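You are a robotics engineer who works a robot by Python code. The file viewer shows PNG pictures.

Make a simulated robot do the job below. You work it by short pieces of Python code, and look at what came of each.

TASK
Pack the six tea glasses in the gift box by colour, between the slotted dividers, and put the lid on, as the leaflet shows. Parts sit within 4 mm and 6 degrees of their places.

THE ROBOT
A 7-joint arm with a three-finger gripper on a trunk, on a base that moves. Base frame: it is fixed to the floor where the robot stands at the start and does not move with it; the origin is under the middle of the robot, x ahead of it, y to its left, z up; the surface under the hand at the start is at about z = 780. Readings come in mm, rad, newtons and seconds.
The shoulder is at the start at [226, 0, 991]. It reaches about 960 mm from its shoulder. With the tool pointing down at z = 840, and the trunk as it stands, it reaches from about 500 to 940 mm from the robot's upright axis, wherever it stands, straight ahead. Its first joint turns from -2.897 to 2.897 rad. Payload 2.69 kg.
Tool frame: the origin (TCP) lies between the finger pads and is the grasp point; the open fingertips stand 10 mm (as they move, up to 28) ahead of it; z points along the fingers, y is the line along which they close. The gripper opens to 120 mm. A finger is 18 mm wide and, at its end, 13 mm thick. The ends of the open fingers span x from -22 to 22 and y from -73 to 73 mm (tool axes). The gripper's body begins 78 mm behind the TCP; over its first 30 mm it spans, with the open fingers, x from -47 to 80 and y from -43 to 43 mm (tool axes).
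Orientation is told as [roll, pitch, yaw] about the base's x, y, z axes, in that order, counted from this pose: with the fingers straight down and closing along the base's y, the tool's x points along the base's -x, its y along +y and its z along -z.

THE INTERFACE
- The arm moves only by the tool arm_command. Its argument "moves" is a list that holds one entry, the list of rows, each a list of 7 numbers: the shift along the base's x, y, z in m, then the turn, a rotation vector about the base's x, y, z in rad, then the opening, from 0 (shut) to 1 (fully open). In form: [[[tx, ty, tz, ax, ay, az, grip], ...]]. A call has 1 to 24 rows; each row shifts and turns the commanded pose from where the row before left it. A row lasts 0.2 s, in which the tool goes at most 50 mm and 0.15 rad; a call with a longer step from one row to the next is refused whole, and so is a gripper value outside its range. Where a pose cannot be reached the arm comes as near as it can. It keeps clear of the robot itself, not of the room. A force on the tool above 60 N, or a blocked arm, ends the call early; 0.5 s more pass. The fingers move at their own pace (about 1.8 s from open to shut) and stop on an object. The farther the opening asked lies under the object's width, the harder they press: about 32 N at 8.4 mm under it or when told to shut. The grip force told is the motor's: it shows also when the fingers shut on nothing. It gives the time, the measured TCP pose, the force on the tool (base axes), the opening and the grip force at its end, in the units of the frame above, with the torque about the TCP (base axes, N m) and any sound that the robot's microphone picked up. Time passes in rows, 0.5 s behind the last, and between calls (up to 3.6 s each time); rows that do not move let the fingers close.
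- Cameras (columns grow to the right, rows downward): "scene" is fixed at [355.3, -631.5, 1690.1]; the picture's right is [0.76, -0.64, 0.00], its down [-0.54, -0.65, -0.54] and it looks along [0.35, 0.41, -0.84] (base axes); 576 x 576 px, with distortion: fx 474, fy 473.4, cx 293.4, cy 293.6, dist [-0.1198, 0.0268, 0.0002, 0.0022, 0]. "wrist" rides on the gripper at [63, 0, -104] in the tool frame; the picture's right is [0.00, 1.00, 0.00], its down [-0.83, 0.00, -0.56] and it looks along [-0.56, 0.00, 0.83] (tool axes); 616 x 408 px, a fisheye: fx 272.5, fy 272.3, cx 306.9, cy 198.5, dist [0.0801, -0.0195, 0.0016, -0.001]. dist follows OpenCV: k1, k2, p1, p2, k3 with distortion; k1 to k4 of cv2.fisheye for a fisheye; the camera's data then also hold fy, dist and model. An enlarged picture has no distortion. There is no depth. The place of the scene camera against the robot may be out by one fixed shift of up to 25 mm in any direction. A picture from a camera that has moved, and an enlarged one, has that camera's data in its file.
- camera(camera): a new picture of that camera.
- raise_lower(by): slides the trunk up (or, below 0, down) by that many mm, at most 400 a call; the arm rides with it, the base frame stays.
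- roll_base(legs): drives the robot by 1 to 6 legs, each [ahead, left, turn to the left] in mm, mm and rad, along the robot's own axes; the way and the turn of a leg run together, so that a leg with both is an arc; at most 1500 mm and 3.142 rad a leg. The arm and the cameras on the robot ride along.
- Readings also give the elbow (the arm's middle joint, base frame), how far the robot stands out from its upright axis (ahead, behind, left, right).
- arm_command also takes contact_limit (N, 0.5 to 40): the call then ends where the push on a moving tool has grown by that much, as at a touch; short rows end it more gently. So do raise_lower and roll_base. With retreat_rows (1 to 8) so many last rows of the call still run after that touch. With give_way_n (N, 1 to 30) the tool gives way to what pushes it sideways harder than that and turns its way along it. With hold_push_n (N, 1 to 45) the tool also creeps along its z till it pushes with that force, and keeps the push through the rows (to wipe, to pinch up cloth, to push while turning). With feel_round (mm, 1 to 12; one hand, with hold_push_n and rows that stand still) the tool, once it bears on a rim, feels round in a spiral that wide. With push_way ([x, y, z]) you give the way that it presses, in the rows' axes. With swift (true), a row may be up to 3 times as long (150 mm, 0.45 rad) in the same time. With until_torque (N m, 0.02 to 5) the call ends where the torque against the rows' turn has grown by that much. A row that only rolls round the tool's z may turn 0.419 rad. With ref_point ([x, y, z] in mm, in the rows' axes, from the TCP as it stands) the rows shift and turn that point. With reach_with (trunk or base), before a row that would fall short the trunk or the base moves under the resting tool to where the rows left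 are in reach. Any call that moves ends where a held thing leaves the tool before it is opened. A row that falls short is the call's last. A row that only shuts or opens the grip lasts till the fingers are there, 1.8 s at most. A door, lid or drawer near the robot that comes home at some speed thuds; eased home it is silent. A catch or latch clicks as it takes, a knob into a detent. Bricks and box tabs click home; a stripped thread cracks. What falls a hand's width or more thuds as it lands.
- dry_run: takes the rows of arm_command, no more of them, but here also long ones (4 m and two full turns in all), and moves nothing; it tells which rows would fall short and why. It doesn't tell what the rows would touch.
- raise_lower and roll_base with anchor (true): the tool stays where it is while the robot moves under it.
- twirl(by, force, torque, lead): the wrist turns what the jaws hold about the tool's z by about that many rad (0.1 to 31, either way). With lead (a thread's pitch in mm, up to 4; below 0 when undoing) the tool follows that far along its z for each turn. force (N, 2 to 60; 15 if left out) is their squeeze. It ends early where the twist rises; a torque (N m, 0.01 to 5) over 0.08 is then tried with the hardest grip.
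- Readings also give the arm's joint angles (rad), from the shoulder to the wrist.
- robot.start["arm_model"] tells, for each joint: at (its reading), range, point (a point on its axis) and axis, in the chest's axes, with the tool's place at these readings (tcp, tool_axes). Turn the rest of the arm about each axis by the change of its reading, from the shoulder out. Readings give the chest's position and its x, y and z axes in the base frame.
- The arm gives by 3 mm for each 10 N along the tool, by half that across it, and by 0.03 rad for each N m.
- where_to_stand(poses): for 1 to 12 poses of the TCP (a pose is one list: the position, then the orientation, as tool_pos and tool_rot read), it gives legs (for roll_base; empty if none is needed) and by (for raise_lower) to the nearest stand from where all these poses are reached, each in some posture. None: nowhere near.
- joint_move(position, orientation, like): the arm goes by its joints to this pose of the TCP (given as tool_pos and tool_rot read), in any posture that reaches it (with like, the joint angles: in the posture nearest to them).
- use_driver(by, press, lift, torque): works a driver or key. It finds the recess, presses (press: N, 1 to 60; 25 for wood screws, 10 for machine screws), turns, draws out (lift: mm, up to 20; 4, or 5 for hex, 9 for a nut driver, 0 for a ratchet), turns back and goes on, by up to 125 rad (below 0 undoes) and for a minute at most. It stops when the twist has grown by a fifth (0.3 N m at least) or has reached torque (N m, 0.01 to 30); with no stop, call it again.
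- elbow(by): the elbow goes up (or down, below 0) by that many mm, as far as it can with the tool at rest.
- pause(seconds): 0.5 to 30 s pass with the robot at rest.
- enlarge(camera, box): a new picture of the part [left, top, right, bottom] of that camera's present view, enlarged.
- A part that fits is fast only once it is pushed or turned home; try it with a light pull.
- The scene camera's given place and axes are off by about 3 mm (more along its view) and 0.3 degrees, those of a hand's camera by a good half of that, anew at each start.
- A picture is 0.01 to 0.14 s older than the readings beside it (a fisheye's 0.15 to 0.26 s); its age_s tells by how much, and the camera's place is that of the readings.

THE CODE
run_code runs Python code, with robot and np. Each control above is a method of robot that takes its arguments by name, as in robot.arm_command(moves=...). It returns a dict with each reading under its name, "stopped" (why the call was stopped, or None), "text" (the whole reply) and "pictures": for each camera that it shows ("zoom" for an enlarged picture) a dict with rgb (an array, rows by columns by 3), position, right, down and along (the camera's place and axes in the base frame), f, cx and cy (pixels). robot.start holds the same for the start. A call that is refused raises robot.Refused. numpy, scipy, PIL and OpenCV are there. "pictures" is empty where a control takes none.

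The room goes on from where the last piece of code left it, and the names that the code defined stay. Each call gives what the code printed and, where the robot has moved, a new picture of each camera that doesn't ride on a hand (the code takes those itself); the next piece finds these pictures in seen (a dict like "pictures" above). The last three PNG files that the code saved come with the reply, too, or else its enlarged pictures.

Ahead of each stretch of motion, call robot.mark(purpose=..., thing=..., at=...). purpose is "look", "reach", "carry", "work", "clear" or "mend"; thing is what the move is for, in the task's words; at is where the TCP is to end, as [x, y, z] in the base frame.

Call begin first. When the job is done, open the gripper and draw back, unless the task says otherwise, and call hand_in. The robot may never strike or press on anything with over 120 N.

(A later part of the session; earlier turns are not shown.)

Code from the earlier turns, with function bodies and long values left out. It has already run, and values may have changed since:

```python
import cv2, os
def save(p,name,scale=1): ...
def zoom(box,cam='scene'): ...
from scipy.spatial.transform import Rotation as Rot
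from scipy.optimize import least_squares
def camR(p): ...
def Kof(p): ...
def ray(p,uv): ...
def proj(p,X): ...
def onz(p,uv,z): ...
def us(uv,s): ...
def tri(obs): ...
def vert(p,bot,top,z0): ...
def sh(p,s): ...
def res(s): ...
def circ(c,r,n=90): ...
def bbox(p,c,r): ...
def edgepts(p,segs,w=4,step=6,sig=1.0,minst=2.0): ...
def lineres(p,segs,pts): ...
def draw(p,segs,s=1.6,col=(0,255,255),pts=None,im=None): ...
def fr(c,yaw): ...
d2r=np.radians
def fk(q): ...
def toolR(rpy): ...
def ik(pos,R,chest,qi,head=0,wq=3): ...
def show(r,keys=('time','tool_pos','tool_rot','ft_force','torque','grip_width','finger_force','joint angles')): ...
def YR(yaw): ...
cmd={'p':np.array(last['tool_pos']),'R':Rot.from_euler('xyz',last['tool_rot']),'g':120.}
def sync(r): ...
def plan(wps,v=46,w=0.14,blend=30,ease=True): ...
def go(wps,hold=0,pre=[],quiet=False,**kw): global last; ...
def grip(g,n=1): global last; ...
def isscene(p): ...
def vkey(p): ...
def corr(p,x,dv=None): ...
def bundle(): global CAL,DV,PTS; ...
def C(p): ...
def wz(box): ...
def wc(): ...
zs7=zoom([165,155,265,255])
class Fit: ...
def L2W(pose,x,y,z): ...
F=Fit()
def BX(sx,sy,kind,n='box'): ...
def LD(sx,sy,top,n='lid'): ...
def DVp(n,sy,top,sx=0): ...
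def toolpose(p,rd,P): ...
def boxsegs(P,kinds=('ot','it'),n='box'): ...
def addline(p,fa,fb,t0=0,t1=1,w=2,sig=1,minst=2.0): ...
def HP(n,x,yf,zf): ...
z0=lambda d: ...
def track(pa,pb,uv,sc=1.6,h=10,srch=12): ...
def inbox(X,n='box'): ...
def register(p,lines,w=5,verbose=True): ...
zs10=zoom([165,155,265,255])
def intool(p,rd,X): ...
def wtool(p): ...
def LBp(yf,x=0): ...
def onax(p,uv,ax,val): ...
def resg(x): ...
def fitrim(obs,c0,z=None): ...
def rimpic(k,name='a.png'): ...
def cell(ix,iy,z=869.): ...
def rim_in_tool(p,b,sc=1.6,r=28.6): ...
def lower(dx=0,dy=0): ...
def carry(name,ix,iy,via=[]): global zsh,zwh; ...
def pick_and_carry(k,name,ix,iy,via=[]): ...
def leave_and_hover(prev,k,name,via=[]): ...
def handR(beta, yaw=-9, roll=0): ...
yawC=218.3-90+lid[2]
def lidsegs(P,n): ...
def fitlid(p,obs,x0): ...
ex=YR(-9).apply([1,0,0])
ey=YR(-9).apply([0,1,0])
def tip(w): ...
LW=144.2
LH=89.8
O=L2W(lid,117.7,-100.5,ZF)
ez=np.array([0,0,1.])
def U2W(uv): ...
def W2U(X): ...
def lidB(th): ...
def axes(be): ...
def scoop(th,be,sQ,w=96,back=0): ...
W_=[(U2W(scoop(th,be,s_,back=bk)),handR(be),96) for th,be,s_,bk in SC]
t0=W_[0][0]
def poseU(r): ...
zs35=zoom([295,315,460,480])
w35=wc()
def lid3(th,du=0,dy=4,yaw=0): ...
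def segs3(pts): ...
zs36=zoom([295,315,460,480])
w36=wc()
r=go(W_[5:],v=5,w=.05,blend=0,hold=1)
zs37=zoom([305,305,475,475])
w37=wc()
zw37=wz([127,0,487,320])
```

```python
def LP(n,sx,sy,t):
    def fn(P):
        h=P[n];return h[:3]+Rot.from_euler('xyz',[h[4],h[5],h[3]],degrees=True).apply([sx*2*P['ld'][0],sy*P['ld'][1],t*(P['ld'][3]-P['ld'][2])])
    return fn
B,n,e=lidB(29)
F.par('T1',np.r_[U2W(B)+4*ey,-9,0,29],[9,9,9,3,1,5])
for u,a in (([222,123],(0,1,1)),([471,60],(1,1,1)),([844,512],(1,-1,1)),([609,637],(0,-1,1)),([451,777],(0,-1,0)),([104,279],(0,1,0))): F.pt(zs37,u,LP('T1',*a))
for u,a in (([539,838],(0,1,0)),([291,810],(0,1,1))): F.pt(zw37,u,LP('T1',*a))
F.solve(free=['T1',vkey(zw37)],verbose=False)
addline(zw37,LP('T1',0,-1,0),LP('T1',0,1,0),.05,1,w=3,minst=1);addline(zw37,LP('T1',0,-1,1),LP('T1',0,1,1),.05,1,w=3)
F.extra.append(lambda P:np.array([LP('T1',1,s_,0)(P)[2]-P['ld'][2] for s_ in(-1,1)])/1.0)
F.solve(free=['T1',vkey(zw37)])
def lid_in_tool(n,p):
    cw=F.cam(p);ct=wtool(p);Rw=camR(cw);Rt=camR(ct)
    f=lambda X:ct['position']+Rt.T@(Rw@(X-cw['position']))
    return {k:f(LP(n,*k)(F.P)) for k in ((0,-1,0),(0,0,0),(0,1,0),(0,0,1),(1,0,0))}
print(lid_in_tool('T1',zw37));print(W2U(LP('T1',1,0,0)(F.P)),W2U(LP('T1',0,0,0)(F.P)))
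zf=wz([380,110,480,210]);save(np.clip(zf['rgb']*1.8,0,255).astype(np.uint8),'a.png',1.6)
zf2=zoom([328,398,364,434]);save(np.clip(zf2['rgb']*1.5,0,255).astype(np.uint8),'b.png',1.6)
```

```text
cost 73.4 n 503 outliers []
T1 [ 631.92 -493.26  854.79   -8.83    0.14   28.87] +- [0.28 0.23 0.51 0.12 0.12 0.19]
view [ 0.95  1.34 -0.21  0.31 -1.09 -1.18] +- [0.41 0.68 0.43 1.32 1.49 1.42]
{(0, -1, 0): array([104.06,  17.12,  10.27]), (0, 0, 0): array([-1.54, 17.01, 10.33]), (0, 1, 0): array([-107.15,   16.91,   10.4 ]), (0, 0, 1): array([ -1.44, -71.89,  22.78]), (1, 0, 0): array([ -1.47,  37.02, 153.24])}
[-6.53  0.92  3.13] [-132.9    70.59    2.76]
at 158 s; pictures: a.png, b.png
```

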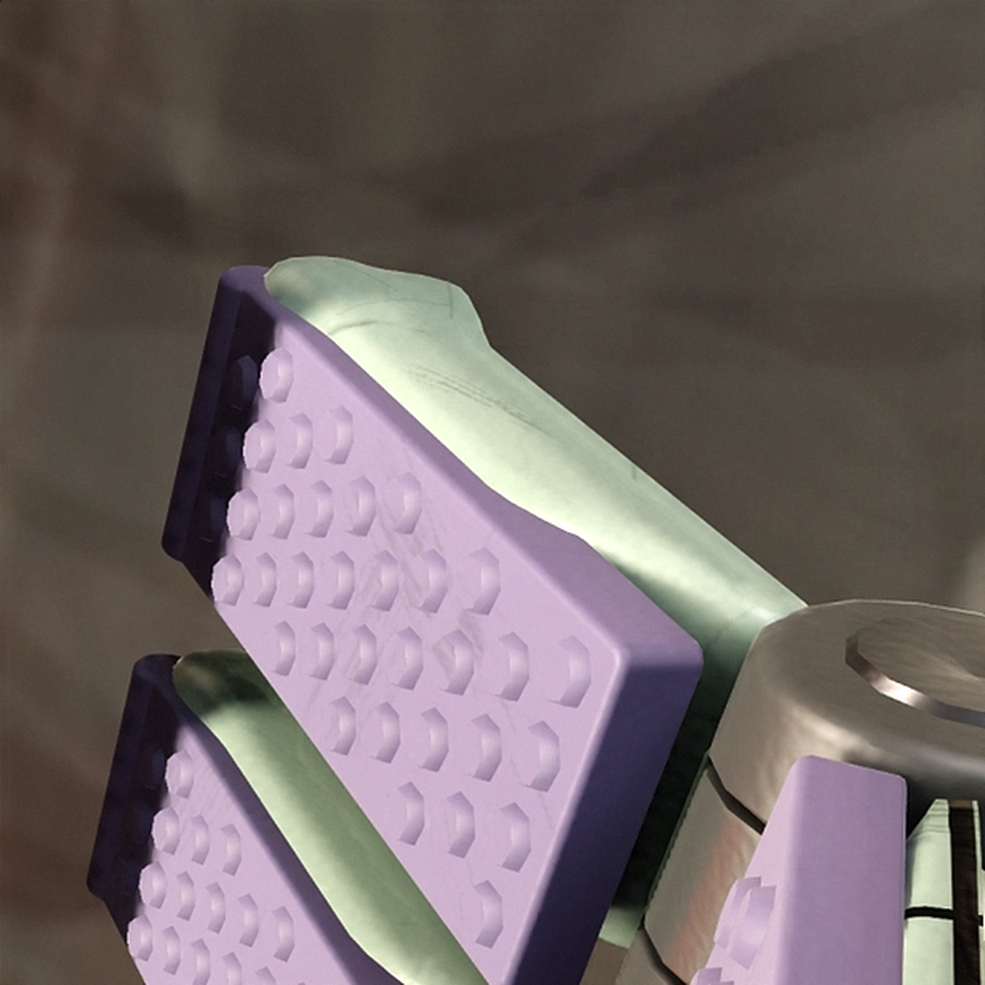

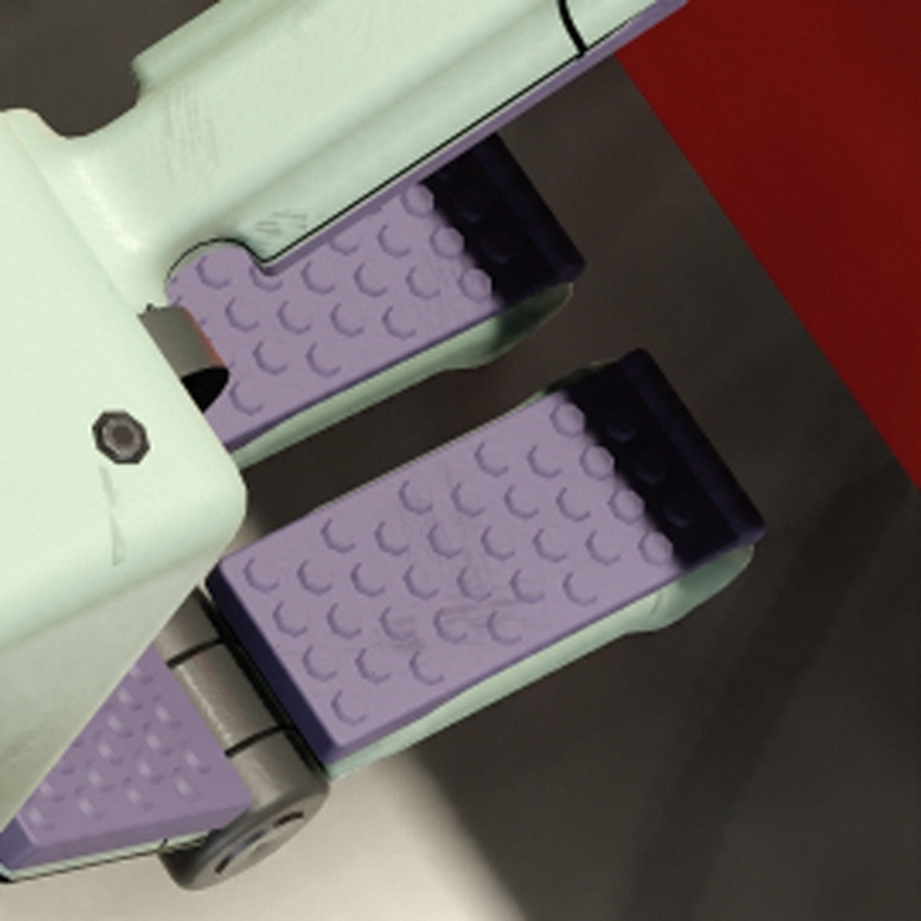

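```python
B,n,e=lidB(28.9)
def dU(v): return ex*v[0]+ez*v[1]
p=cmd['p'].copy()+1.2*ey*0
robot.mark(purpose='reach',thing='lid',at=list(p+dU(28.5*e)))
r=go([(p+dU(18*e),None,96,6),(p+dU(28.5*e),None,96,3)],blend=0,hold=1)
print(poseU(r))
zs38=zoom([305,305,475,475]);save(zs38,'a.png',1.6)
zw38=wz([127,0,487,320]);save(zw38,'c.png',1.6)
```

```text
9 rows; err [ 0.92 -1.17  0.43]
time: 160.1 | tool_pos: [641.5, -498.6, 899.4] | tool_rot: [-1.206, -0.003, 1.416] | ft_force: [0.2, 0.2, 0.1] | torque: [0.0, 0.02, 0.04] | grip_width: 94.8 | finger_force: 0.1 | joint angles: [-0.176, 1.934, 1.803, 2.143, 2.548, 1.574, -0.412] | stopped: None
    joints allow a turn about the tool's z of : [3.491, -2.967]
(array([-122.6 ,  115.2 ,   -1.02]), np.float64(20.901191444589863), np.float64(-8.869176209475432), np.float64(-0.17188733853924654))
at 160 s; pictures: scene, a.png, c.png
```

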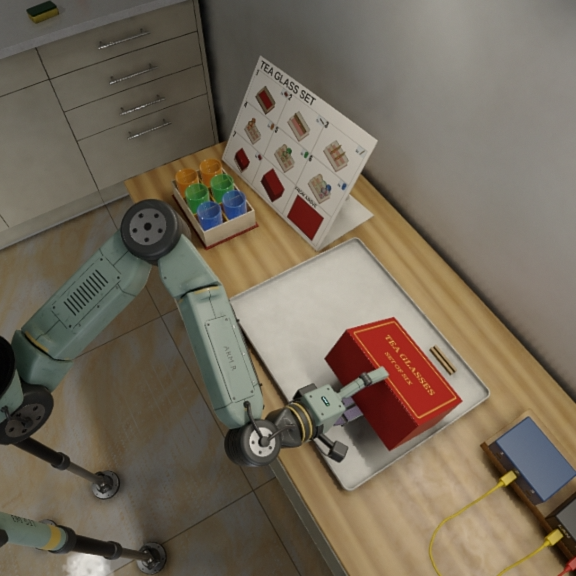

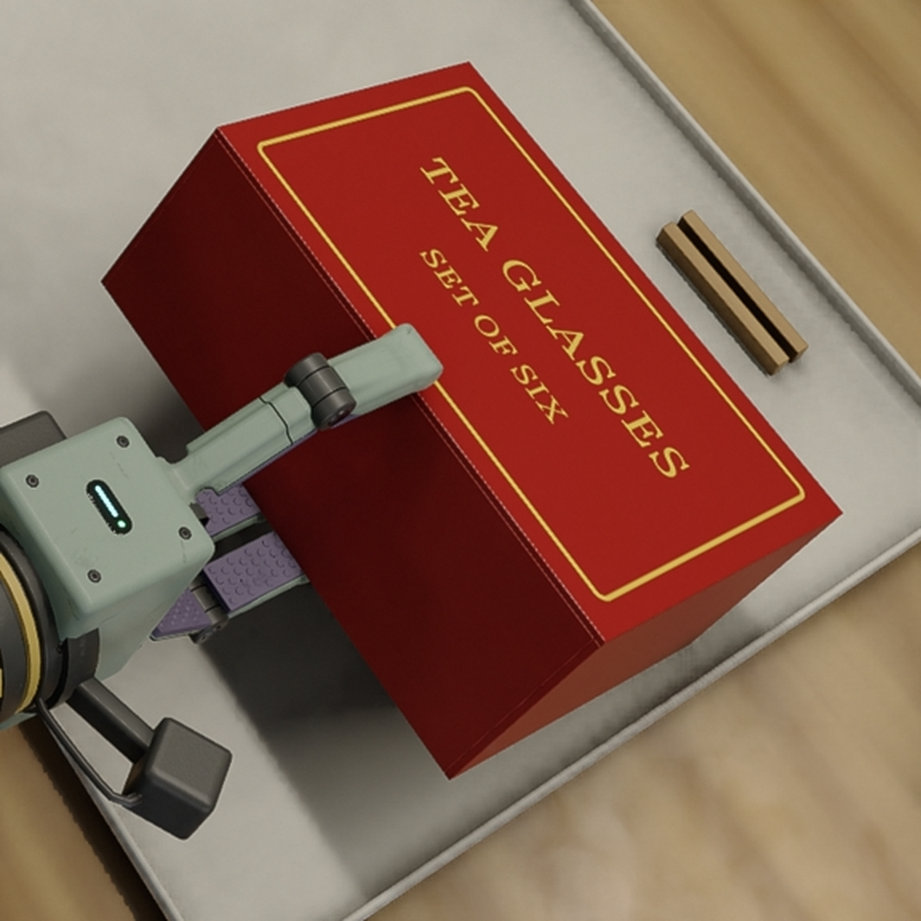

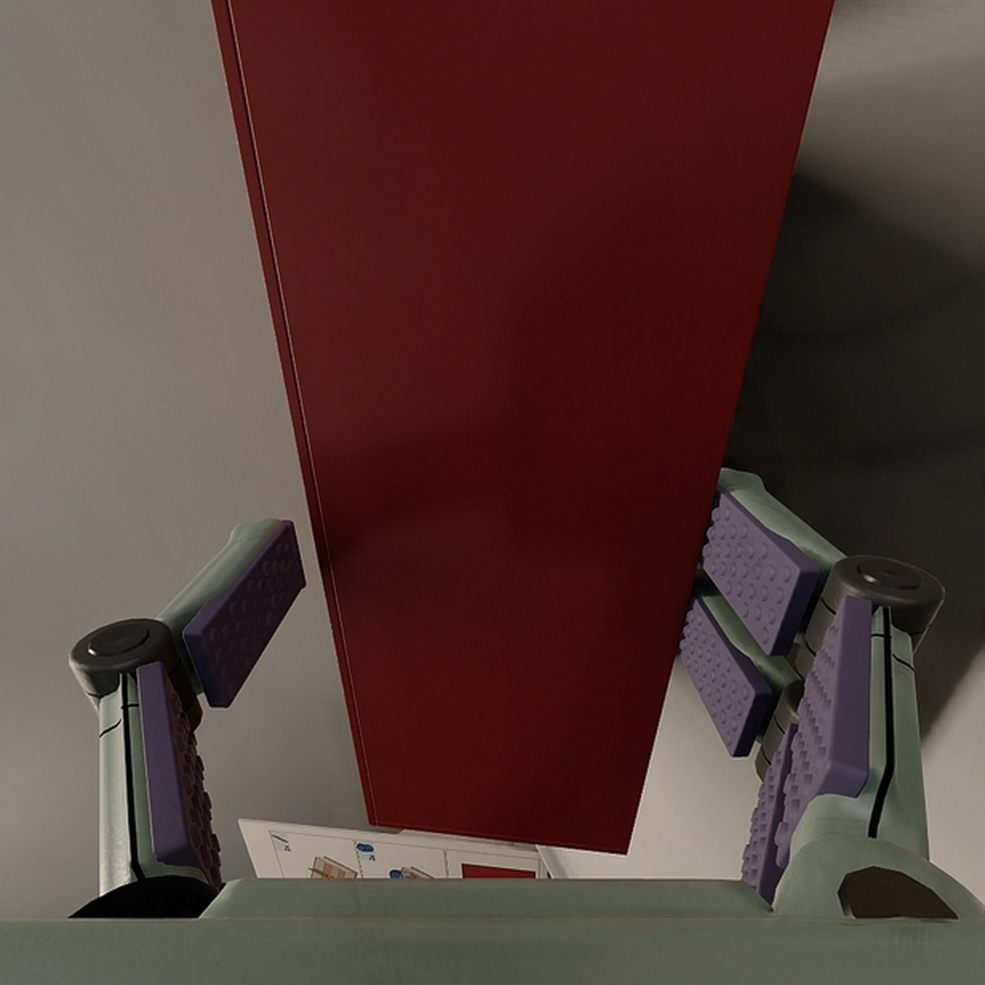

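```python
def lidR(h): return Rot.from_euler('xyz',[h[4],h[5],h[3]],degrees=True)
def lidpt(h,sx,sy,t): return h[:3]+lidR(h).apply([sx*LW,sy*105.55,t*LH])
def robustline(p,pts):
    if len(pts)<5: return None
    d=ray(p,pts);best=None;rg=np.random.default_rng(0)
    for _ in range(80):
        i,j=rg.choice(len(d),2,replace=False);n=np.cross(d[i],d[j]);n/=np.linalg.norm(n);k=np.abs(d@n)<.5/p['f']
        if best is None or k.sum()>best.sum(): best=k
    d=d[best];n=np.linalg.svd(d)[2][2];e=d[[0,-1]];return e-np.outer(e@n,n)
def fit6(h0,edges,points=[],ws=(8,4,2),prior=None):
    h=np.array(h0,float)
    for w in ws:
        L=[]
        for p,a,b,t0,t1 in edges:
            A,B=lidpt(h,*a),lidpt(h,*b);e=robustline(p,edgepts(p,[(A+(B-A)*t0,A+(B-A)*t1)],w=w,step=4,sig=.8,minst=1.5)[0])
            if e is not None: L.append((p,a,b,e))
        def f(x):
            out=[(x-h0)/np.array([20,20,20,10,10,10]) if prior is None else (x-h0)/prior]
            for p,a,b,e in L:
                n=np.cross(lidpt(x,*a)-p['position'],lidpt(x,*b)-p['position']);out.append(e@n/np.linalg.norm(n)/max(.5/p['f'],2e-4))
            for p,a,u in points: out.append((proj(p,lidpt(x,*a))[0]-us(u,1.6))/.7)
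            return np.concatenate(out)
        s=least_squares(f,h,loss='soft_l1');h=s.x
    return h,s.cost
def lidsegs6(h): return segs3({(sx,sy,t):lidpt(h,sx,sy,t) for sx in (0,1) for sy in (-1,1) for t in (0,1)})
def wlevel(p):
    """wrist picture in a hand frame: x along the fingers, y to the left, z toward the single finger; origin TCP"""
    q=wtool(p);M=np.array([[0,0,1],[-1,0,0],[0,-1,0.]])
    for k in ('position','right','down','along'): q[k]=M@q[k]
    return q
def lid_in_hand(p,g,pts=[]):
    q=wlevel(p)
    if pts: g,_=fit6(g,[],[(q,a,u) for a,u in pts],ws=(1,),prior=np.array([3,3,3,.3,.3,3]))
    return fit6(g,[(q,(0,-1,0),(0,1,0),.1,.4),(q,(0,-1,0),(0,1,0),.63,1),(q,(0,-1,1),(0,1,1),.1,.42),(q,(0,-1,1),(0,1,1),.6,1),(q,(0,1,0),(0,1,1),0,1)],[(q,a,u) for a,u in pts],ws=(5,3,1.5))
h,c=lid_in_hand(zw38,[7,1.5,-47,0,0,7],[((0,1,0),[627,855]),((0,1,1),[369,825])]);print(h,c,'bite',19.3-h[0])
def holdpos(th,bite,be=21,w=94.8,A=np.array([-6.5,.4])):
    _,n,e=lidB(th);zt_,up=axes(be);return A-LW*n+(bite-19.3)*zt_+w/2*up
now=holdpos(21+h[5],19.3-h[0]);print(now,W2U(cmd['p']))
p=cmd['p'].copy()
r=go([(p+dU(holdpos(th,b)-now),None,96,vv) for th,b,vv in ((23,11,7),(18,9,7),(13,7,5))],blend=0,hold=2)
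print(poseU(r))
zs39=zoom([295,315,460,480]);save(zs39,'a.png',1.6)
zw39=wz([127,0,487,320]);save(zw39,'c.png',1.6)
```

```text
[  4.69  -0.16 -46.34   0.21  -0.03   7.26] 0.21120868446931773 bite 14.60882932500112
[-120.9   114.61] [-123.69  114.77   -0.  ]
10 rows; err [0.06 0.4  0.74]
time: 162.4 | tool_pos: [620.3, -493.8, 866.6] | tool_rot: [-1.206, -0.003, 1.416] | ft_force: [-0.5, 0.2, -0.1] | torque: [0.0, 0.04, 0.02] | grip_width: 94.8 | finger_force: 0.6 | joint angles: [-0.143, 1.887, 1.869, 2.19, 2.606, 1.637, -0.48] | stopped: None
    mean force : [-0.34, 0.03, -0.19]
    joints allow a turn about the tool's z of : [3.665, -2.793]
(array([-144.29,   82.4 ,    0.41]), np.float64(20.901191444589863), np.float64(-8.869176209475432), np.float64(-0.17188733853924654))
at 162 s; pictures: scene, a.png, c.png
```

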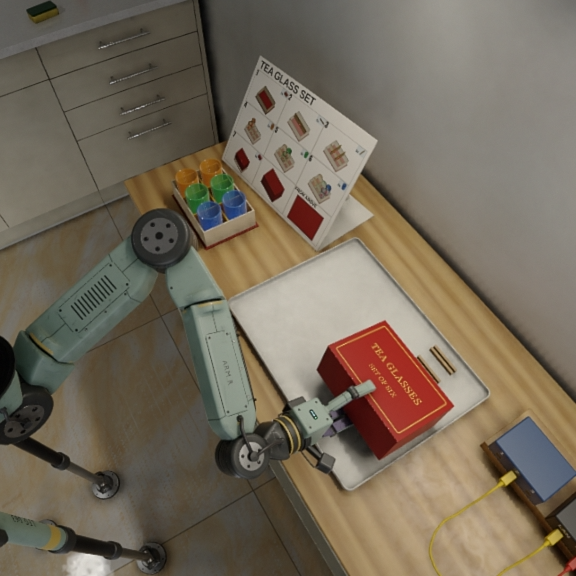

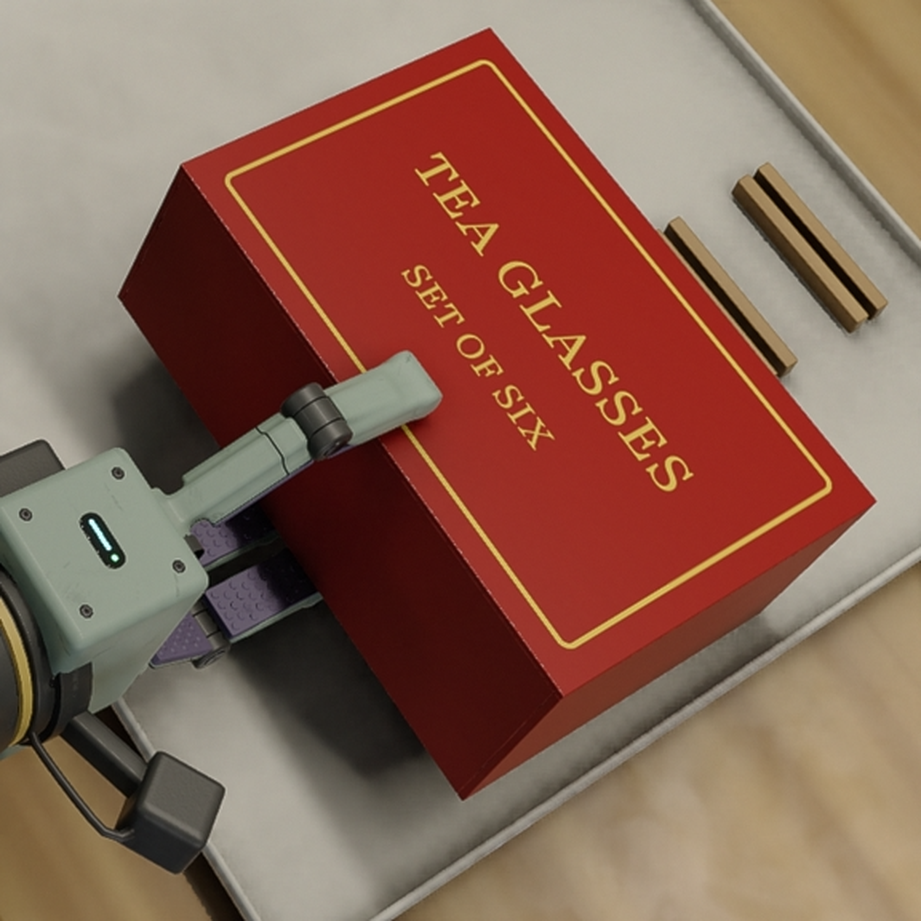

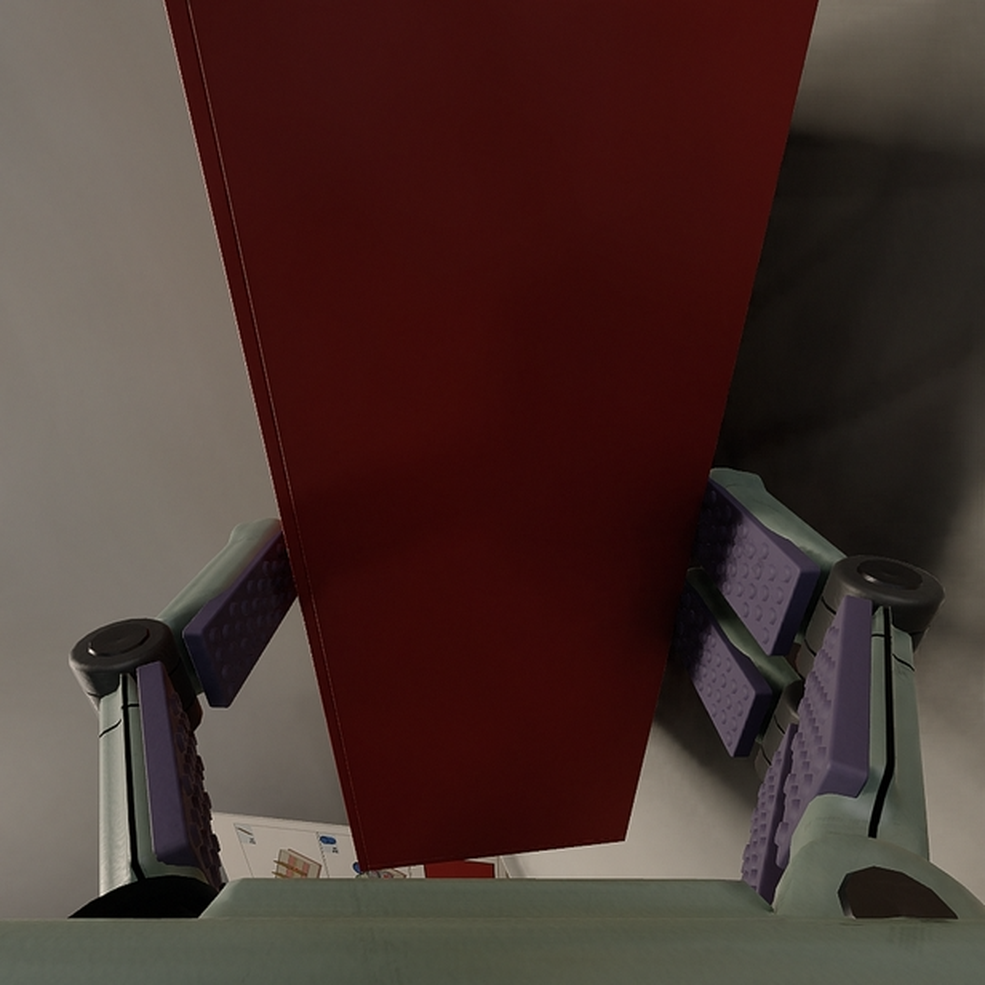

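```python
h,c=lid_in_hand(zw39,[12,0,-46.4,0,0,-8],[((0,1,0),[626,841]),((0,1,1),[360,870])]);print(h,c,'bite',19.3-h[0])
zf3=wz([380,110,480,210]);save(np.clip(zf3['rgb']*2.5,0,255).astype(np.uint8),'a.png',1.6)
q=wlevel(zf)
print('pad tip on plane',onax(q,us([[220,274],[162,545],[134,660],[87,882],[620,660],[513,985]],1.6),2,-47.4))
cs=F.cam(zs39)
g=np.r_[U2W(lidB(13)[0])-4*ex,-9,0,13]
hs,c=fit6(g,[],[(cs,a,u) for a,u in (((0,1,1),[183,163]),((1,1,1),[490,28]),((1,-1,1),[876,501]),((0,-1,1),[563,695]),((0,-1,0),[463,800]),((0,1,0),[118,296]))],ws=(1,));print(hs,c,W2U(hs[:3]),W2U(lidpt(hs,1,0,0)))
zf4=zoom([332,408,362,438]);save(np.clip((zf4['rgb']/255)**.6*330,0,255).astype(np.uint8),'b.png',1.6)
```

```text
[  9.89  -0.64 -46.58   0.35  -0.11  -7.17] 1.2181205731366762 bite 9.41334917596852
pad tip on plane [[ 19.14 -21.61 -47.4 ]
 [ 18.79  -4.22 -47.4 ]
 [ 19.2    4.29 -47.4 ]
 [ 18.79  21.77 -47.4 ]
 [-30.02 -22.99 -47.4 ]
 [-30.83  -7.48 -47.4 ]]
[ 615.49 -490.7   818.24   -8.79   -0.11   13.81] 1.145574446643294 [-149.53   34.04    2.72] [-9.49 -0.38  3.24]
at 162 s; pictures: a.png, b.png
```

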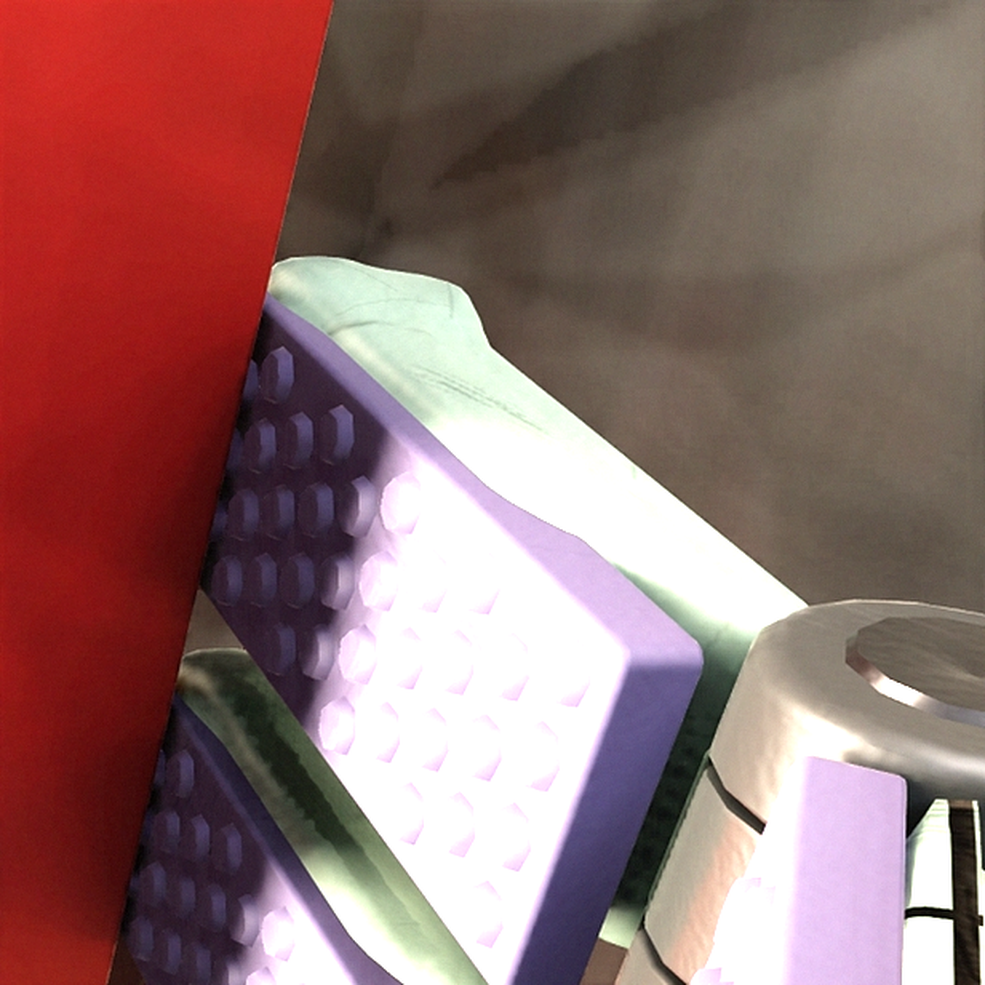

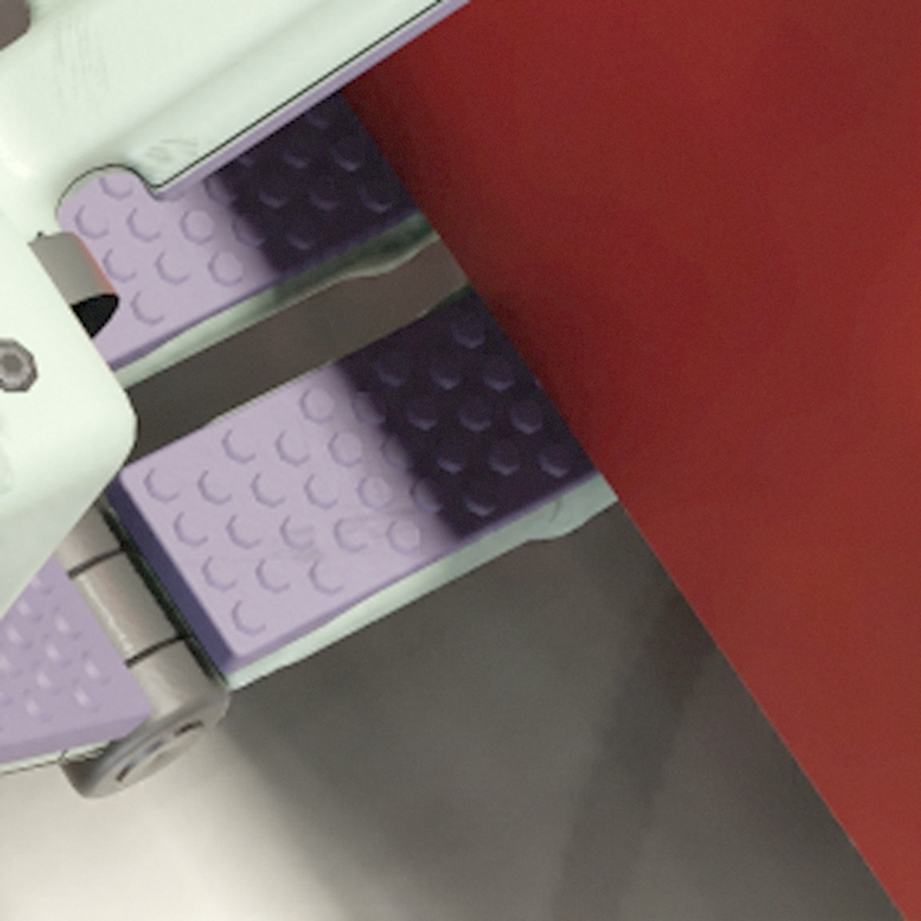

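```python
now=holdpos(13.8,9.3);p=cmd['p'].copy()
r=go([(p+dU(holdpos(18.5,8.8,26)-now),handR(26,-8.9),96,6),(p+dU(holdpos(18.5,4.8,26)-now),handR(26,-8.9),96,2)],blend=0,w=.04,hold=2)
print(poseU(r))
def bite(g,w=94.8):
    z=wz([127,0,487,320]);h,c=lid_in_hand(z,g);print(h,round(c,2),'bite',round(tip(w)+.2-h[0],2))
    save(draw(wlevel(z),lidsegs6(h),s=1.2),'a.png')
    zf3=wz([380,110,480,210]);save(np.clip((zf3['rgb']/255)**.6*330,0,255).astype(np.uint8),'b.png',1.6);return h
h=bite([13.5,-.6,-46.6,.3,0,-7.5])
```

```text
8 rows; err [ 1.72 -0.97  0.76]
time: 164.0 | tool_pos: [625.3, -495.7, 879.1] | tool_rot: [-1.118, 0.0, 1.417] | ft_force: [0.3, -0.6, -0.8] | torque: [0.01, 0.0, -0.01] | grip_width: 94.8 | finger_force: 0.1 | joint angles: [-0.18, 1.904, 1.787, 2.166, 2.48, 1.576, -0.405] | stopped: None
    mean force : [-0.25, 0.35, -0.24]
    joints allow a turn about the tool's z of : [3.491, -2.967]
(array([-139.05,   94.9 ,   -0.69]), np.float64(25.943318504373966), np.float64(-8.811880429962347), np.float64(0.0))
[ 13.38   0.08 -46.52   0.29   0.02  -7.67] 0.15 bite 5.75
at 164 s; pictures: scene, a.png, b.png
```

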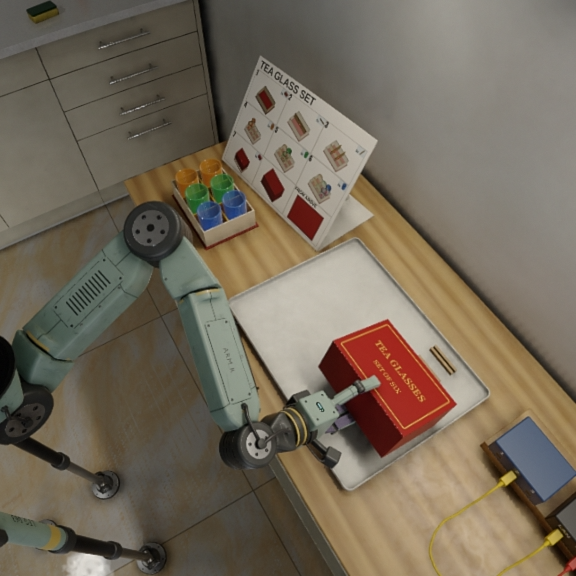

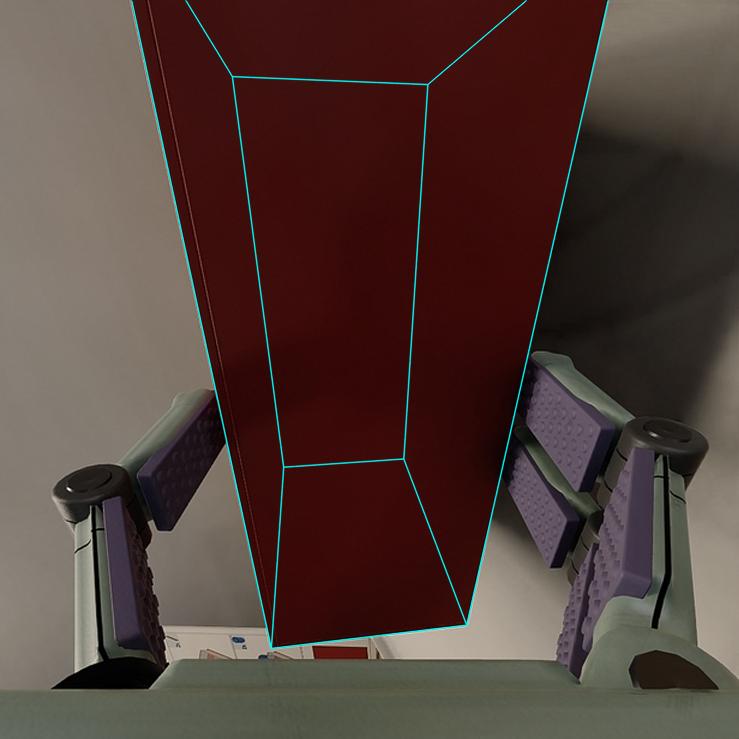

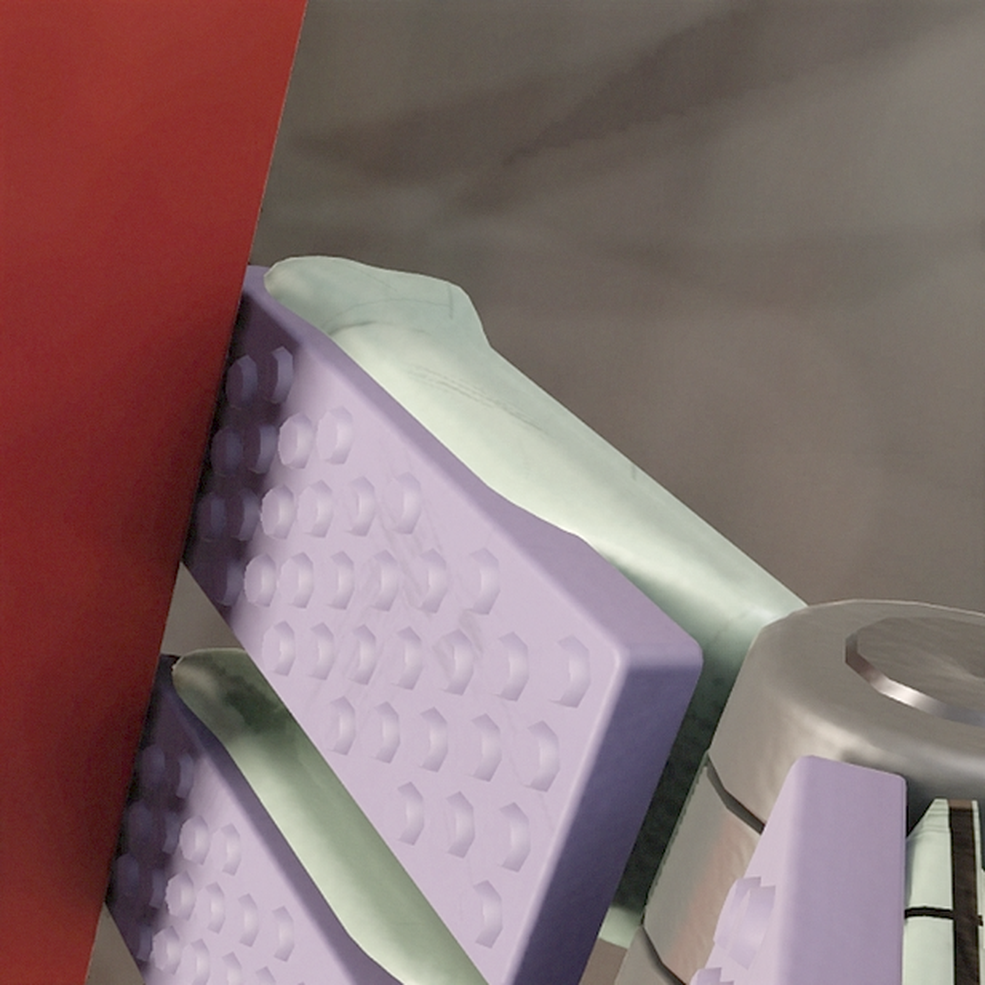

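```python
q=wlevel(zw37)
h37,c=fit6([10.3,1.5,-17,0,0,8],[(q,(0,-1,0),(0,1,0),.1,1),(q,(0,-1,1),(0,1,1),.1,.42),(q,(0,-1,1),(0,1,1),.7,1),(q,(0,1,0),(0,1,1),0,1)],ws=(4,2,1.5));print(h37,c,'wall x at thumb pad',h37[0]+(47.4-h37[2])*np.tan(d2r(h37[5])))
print('thumb tip',onax(q,us([[293,521],[305,585]],1.6),2,47.4),'finger tip',onax(q,us([[699,472],[683,541],[675,571],[664,629]],1.6),2,-47.4),q['position'])
def crop(p,box,sc,g=1,s0=1.6):
    b=(np.array(box)/s0).astype(int);im=p['rgb'][b[1]:b[3],b[0]:b[2]];im=np.clip((im/255)**g*300,0,255).astype(np.uint8);return cv2.resize(im,(480,480),interpolation=cv2.INTER_CUBIC)
save(np.vstack([np.hstack([crop(zs10,[420,370,560,510],6,.8),crop(zs7,[355,220,495,360],6,.8)]),np.hstack([crop(zw37,[215,480,355,620],6,.6),crop(zs37,[300,340,440,480],6,.8)])]),'a.png')
zf5=zoom([332,404,368,440]);save(np.clip((zf5['rgb']/255)**.6*330,0,255).astype(np.uint8),'b.png',1.6)
```

```text
[ 10.72   0.38 -17.23   0.26   0.11   7.24] 0.09344578925762526 wall x at thumb pad 18.932458103049875
thumb tip [[17.2  -9.82 47.4 ]
 [16.17  7.27 47.4 ]] finger tip [[ 18.3  -22.   -47.4 ]
 [ 18.67  -4.44 -47.4 ]
 [ 19.54   4.49 -47.4 ]
 [ 18.25  21.86 -47.4 ]] [-103.75  -63.55    0.42]
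at 164 s; pictures: a.png, b.png
```

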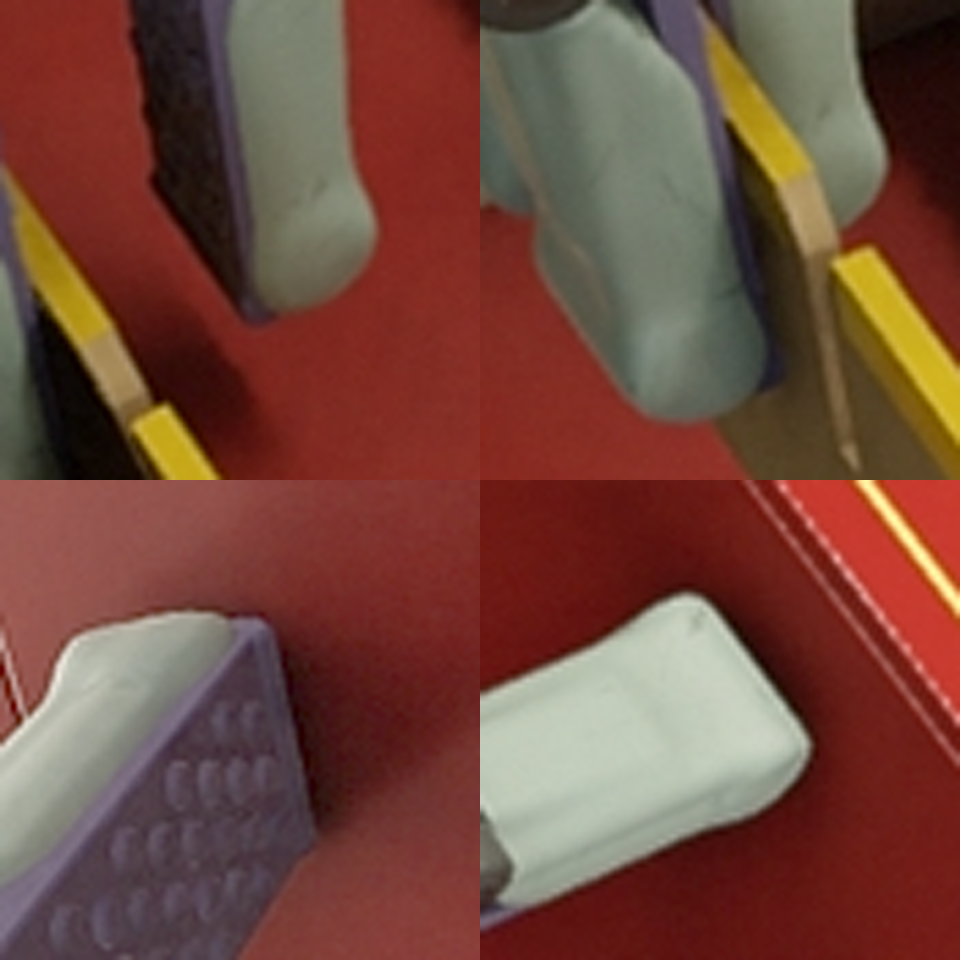

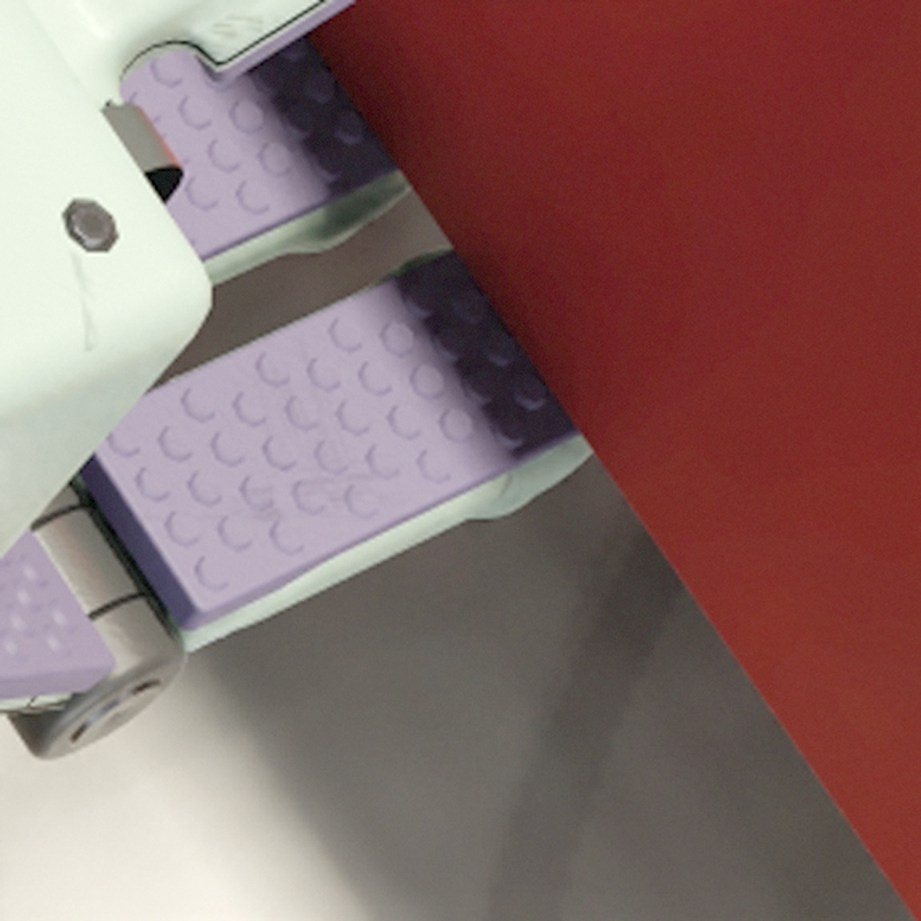

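```python
zt_,up=axes(26)
r=go([(cmd['p']+dU(-1.5*zt_),None,96,.8)],blend=0,ease=False,hold=2)
print(poseU(r))
h=bite([14.8,0,-46.6,.3,0,-7.7])
```

```text
4 rows; err [ 1.45 -0.58 -0.5 ]
time: 164.9 | tool_pos: [623.7, -495.1, 878.5] | tool_rot: [-1.118, 0.0, 1.417] | ft_force: [0.1, 0.5, -0.3] | torque: [-0.01, -0.02, -0.01] | grip_width: 94.8 | finger_force: 0.6 | joint angles: [-0.18, 1.904, 1.785, 2.171, 2.48, 1.583, -0.408] | stopped: None
    mean force : [-0.28, -0.34, -0.64]
    joints allow a turn about the tool's z of : [3.491, -2.967]
(array([-140.72,   94.3 ,   -0.34]), np.float64(25.943318504373966), np.float64(-8.811880429962347), np.float64(0.0))
[ 14.9    0.04 -46.48   0.37   0.02  -8.04] 0.08 bite 4.23
at 165 s; pictures: scene, a.png, b.png
```

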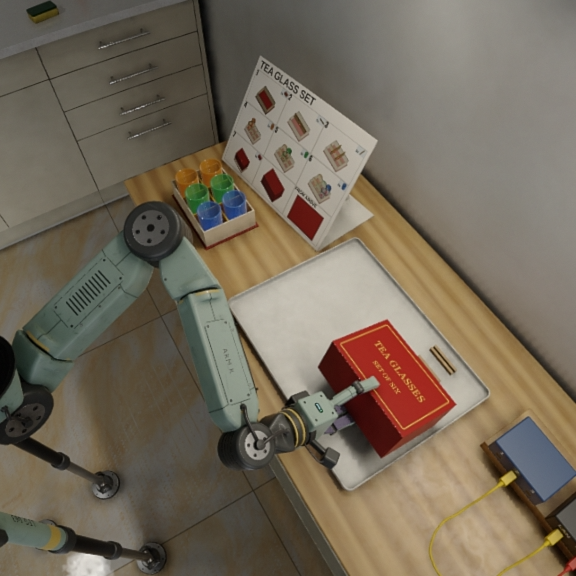

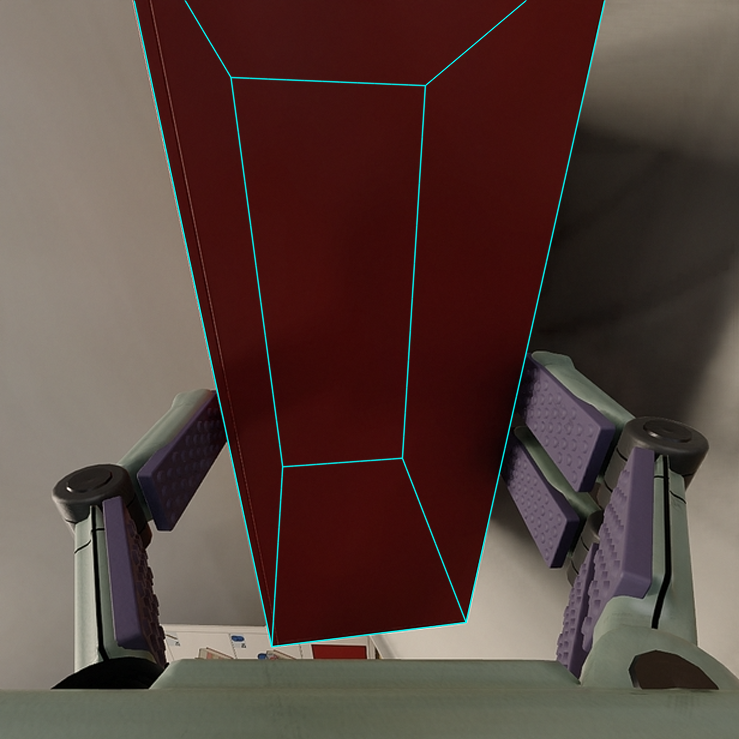

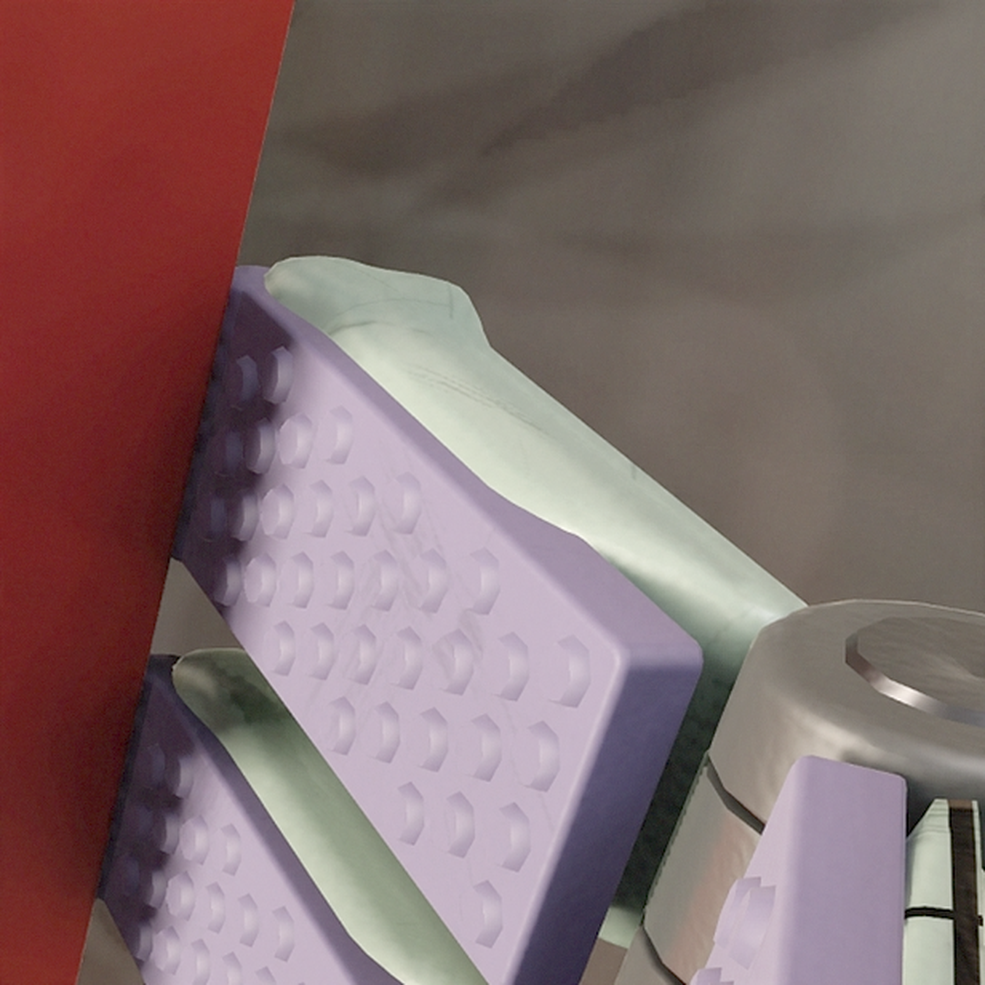

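```python
d=dU(-.4*zt_)/1000
r=robot.arm_command(moves=[[[*map(float,d),0,0,0,96/120],[0,0,0,0,0,0,96/120],[0,0,0,0,0,0,86/120]]]);last=r;show(r);cmd['p']=cmd['p']+d*1000;cmd['g']=86
h=bite([15.2,0,-45,.3,0,-7.4],r['grip_width'])
```

```text
time: 166.0 | tool_pos: [623.6, -495.3, 879.7] | tool_rot: [-1.118, 0.0, 1.417] | ft_force: [-0.9, 0.3, 0.5] | torque: [0.0, 0.0, 0.0] | grip_width: 92.0 | finger_force: 18.5 | joint angles: [-0.18, 1.906, 1.784, 2.171, 2.478, 1.583, -0.407] | stopped: None
    mean force : [-0.53, 0.22, -0.19]
    joints allow a turn about the tool's z of : [3.491, -2.967]
[ 16.01   0.08 -45.06   0.27   0.03  -7.33] 0.11 bite 3.88
at 166 s; pictures: scene, a.png, b.png
```

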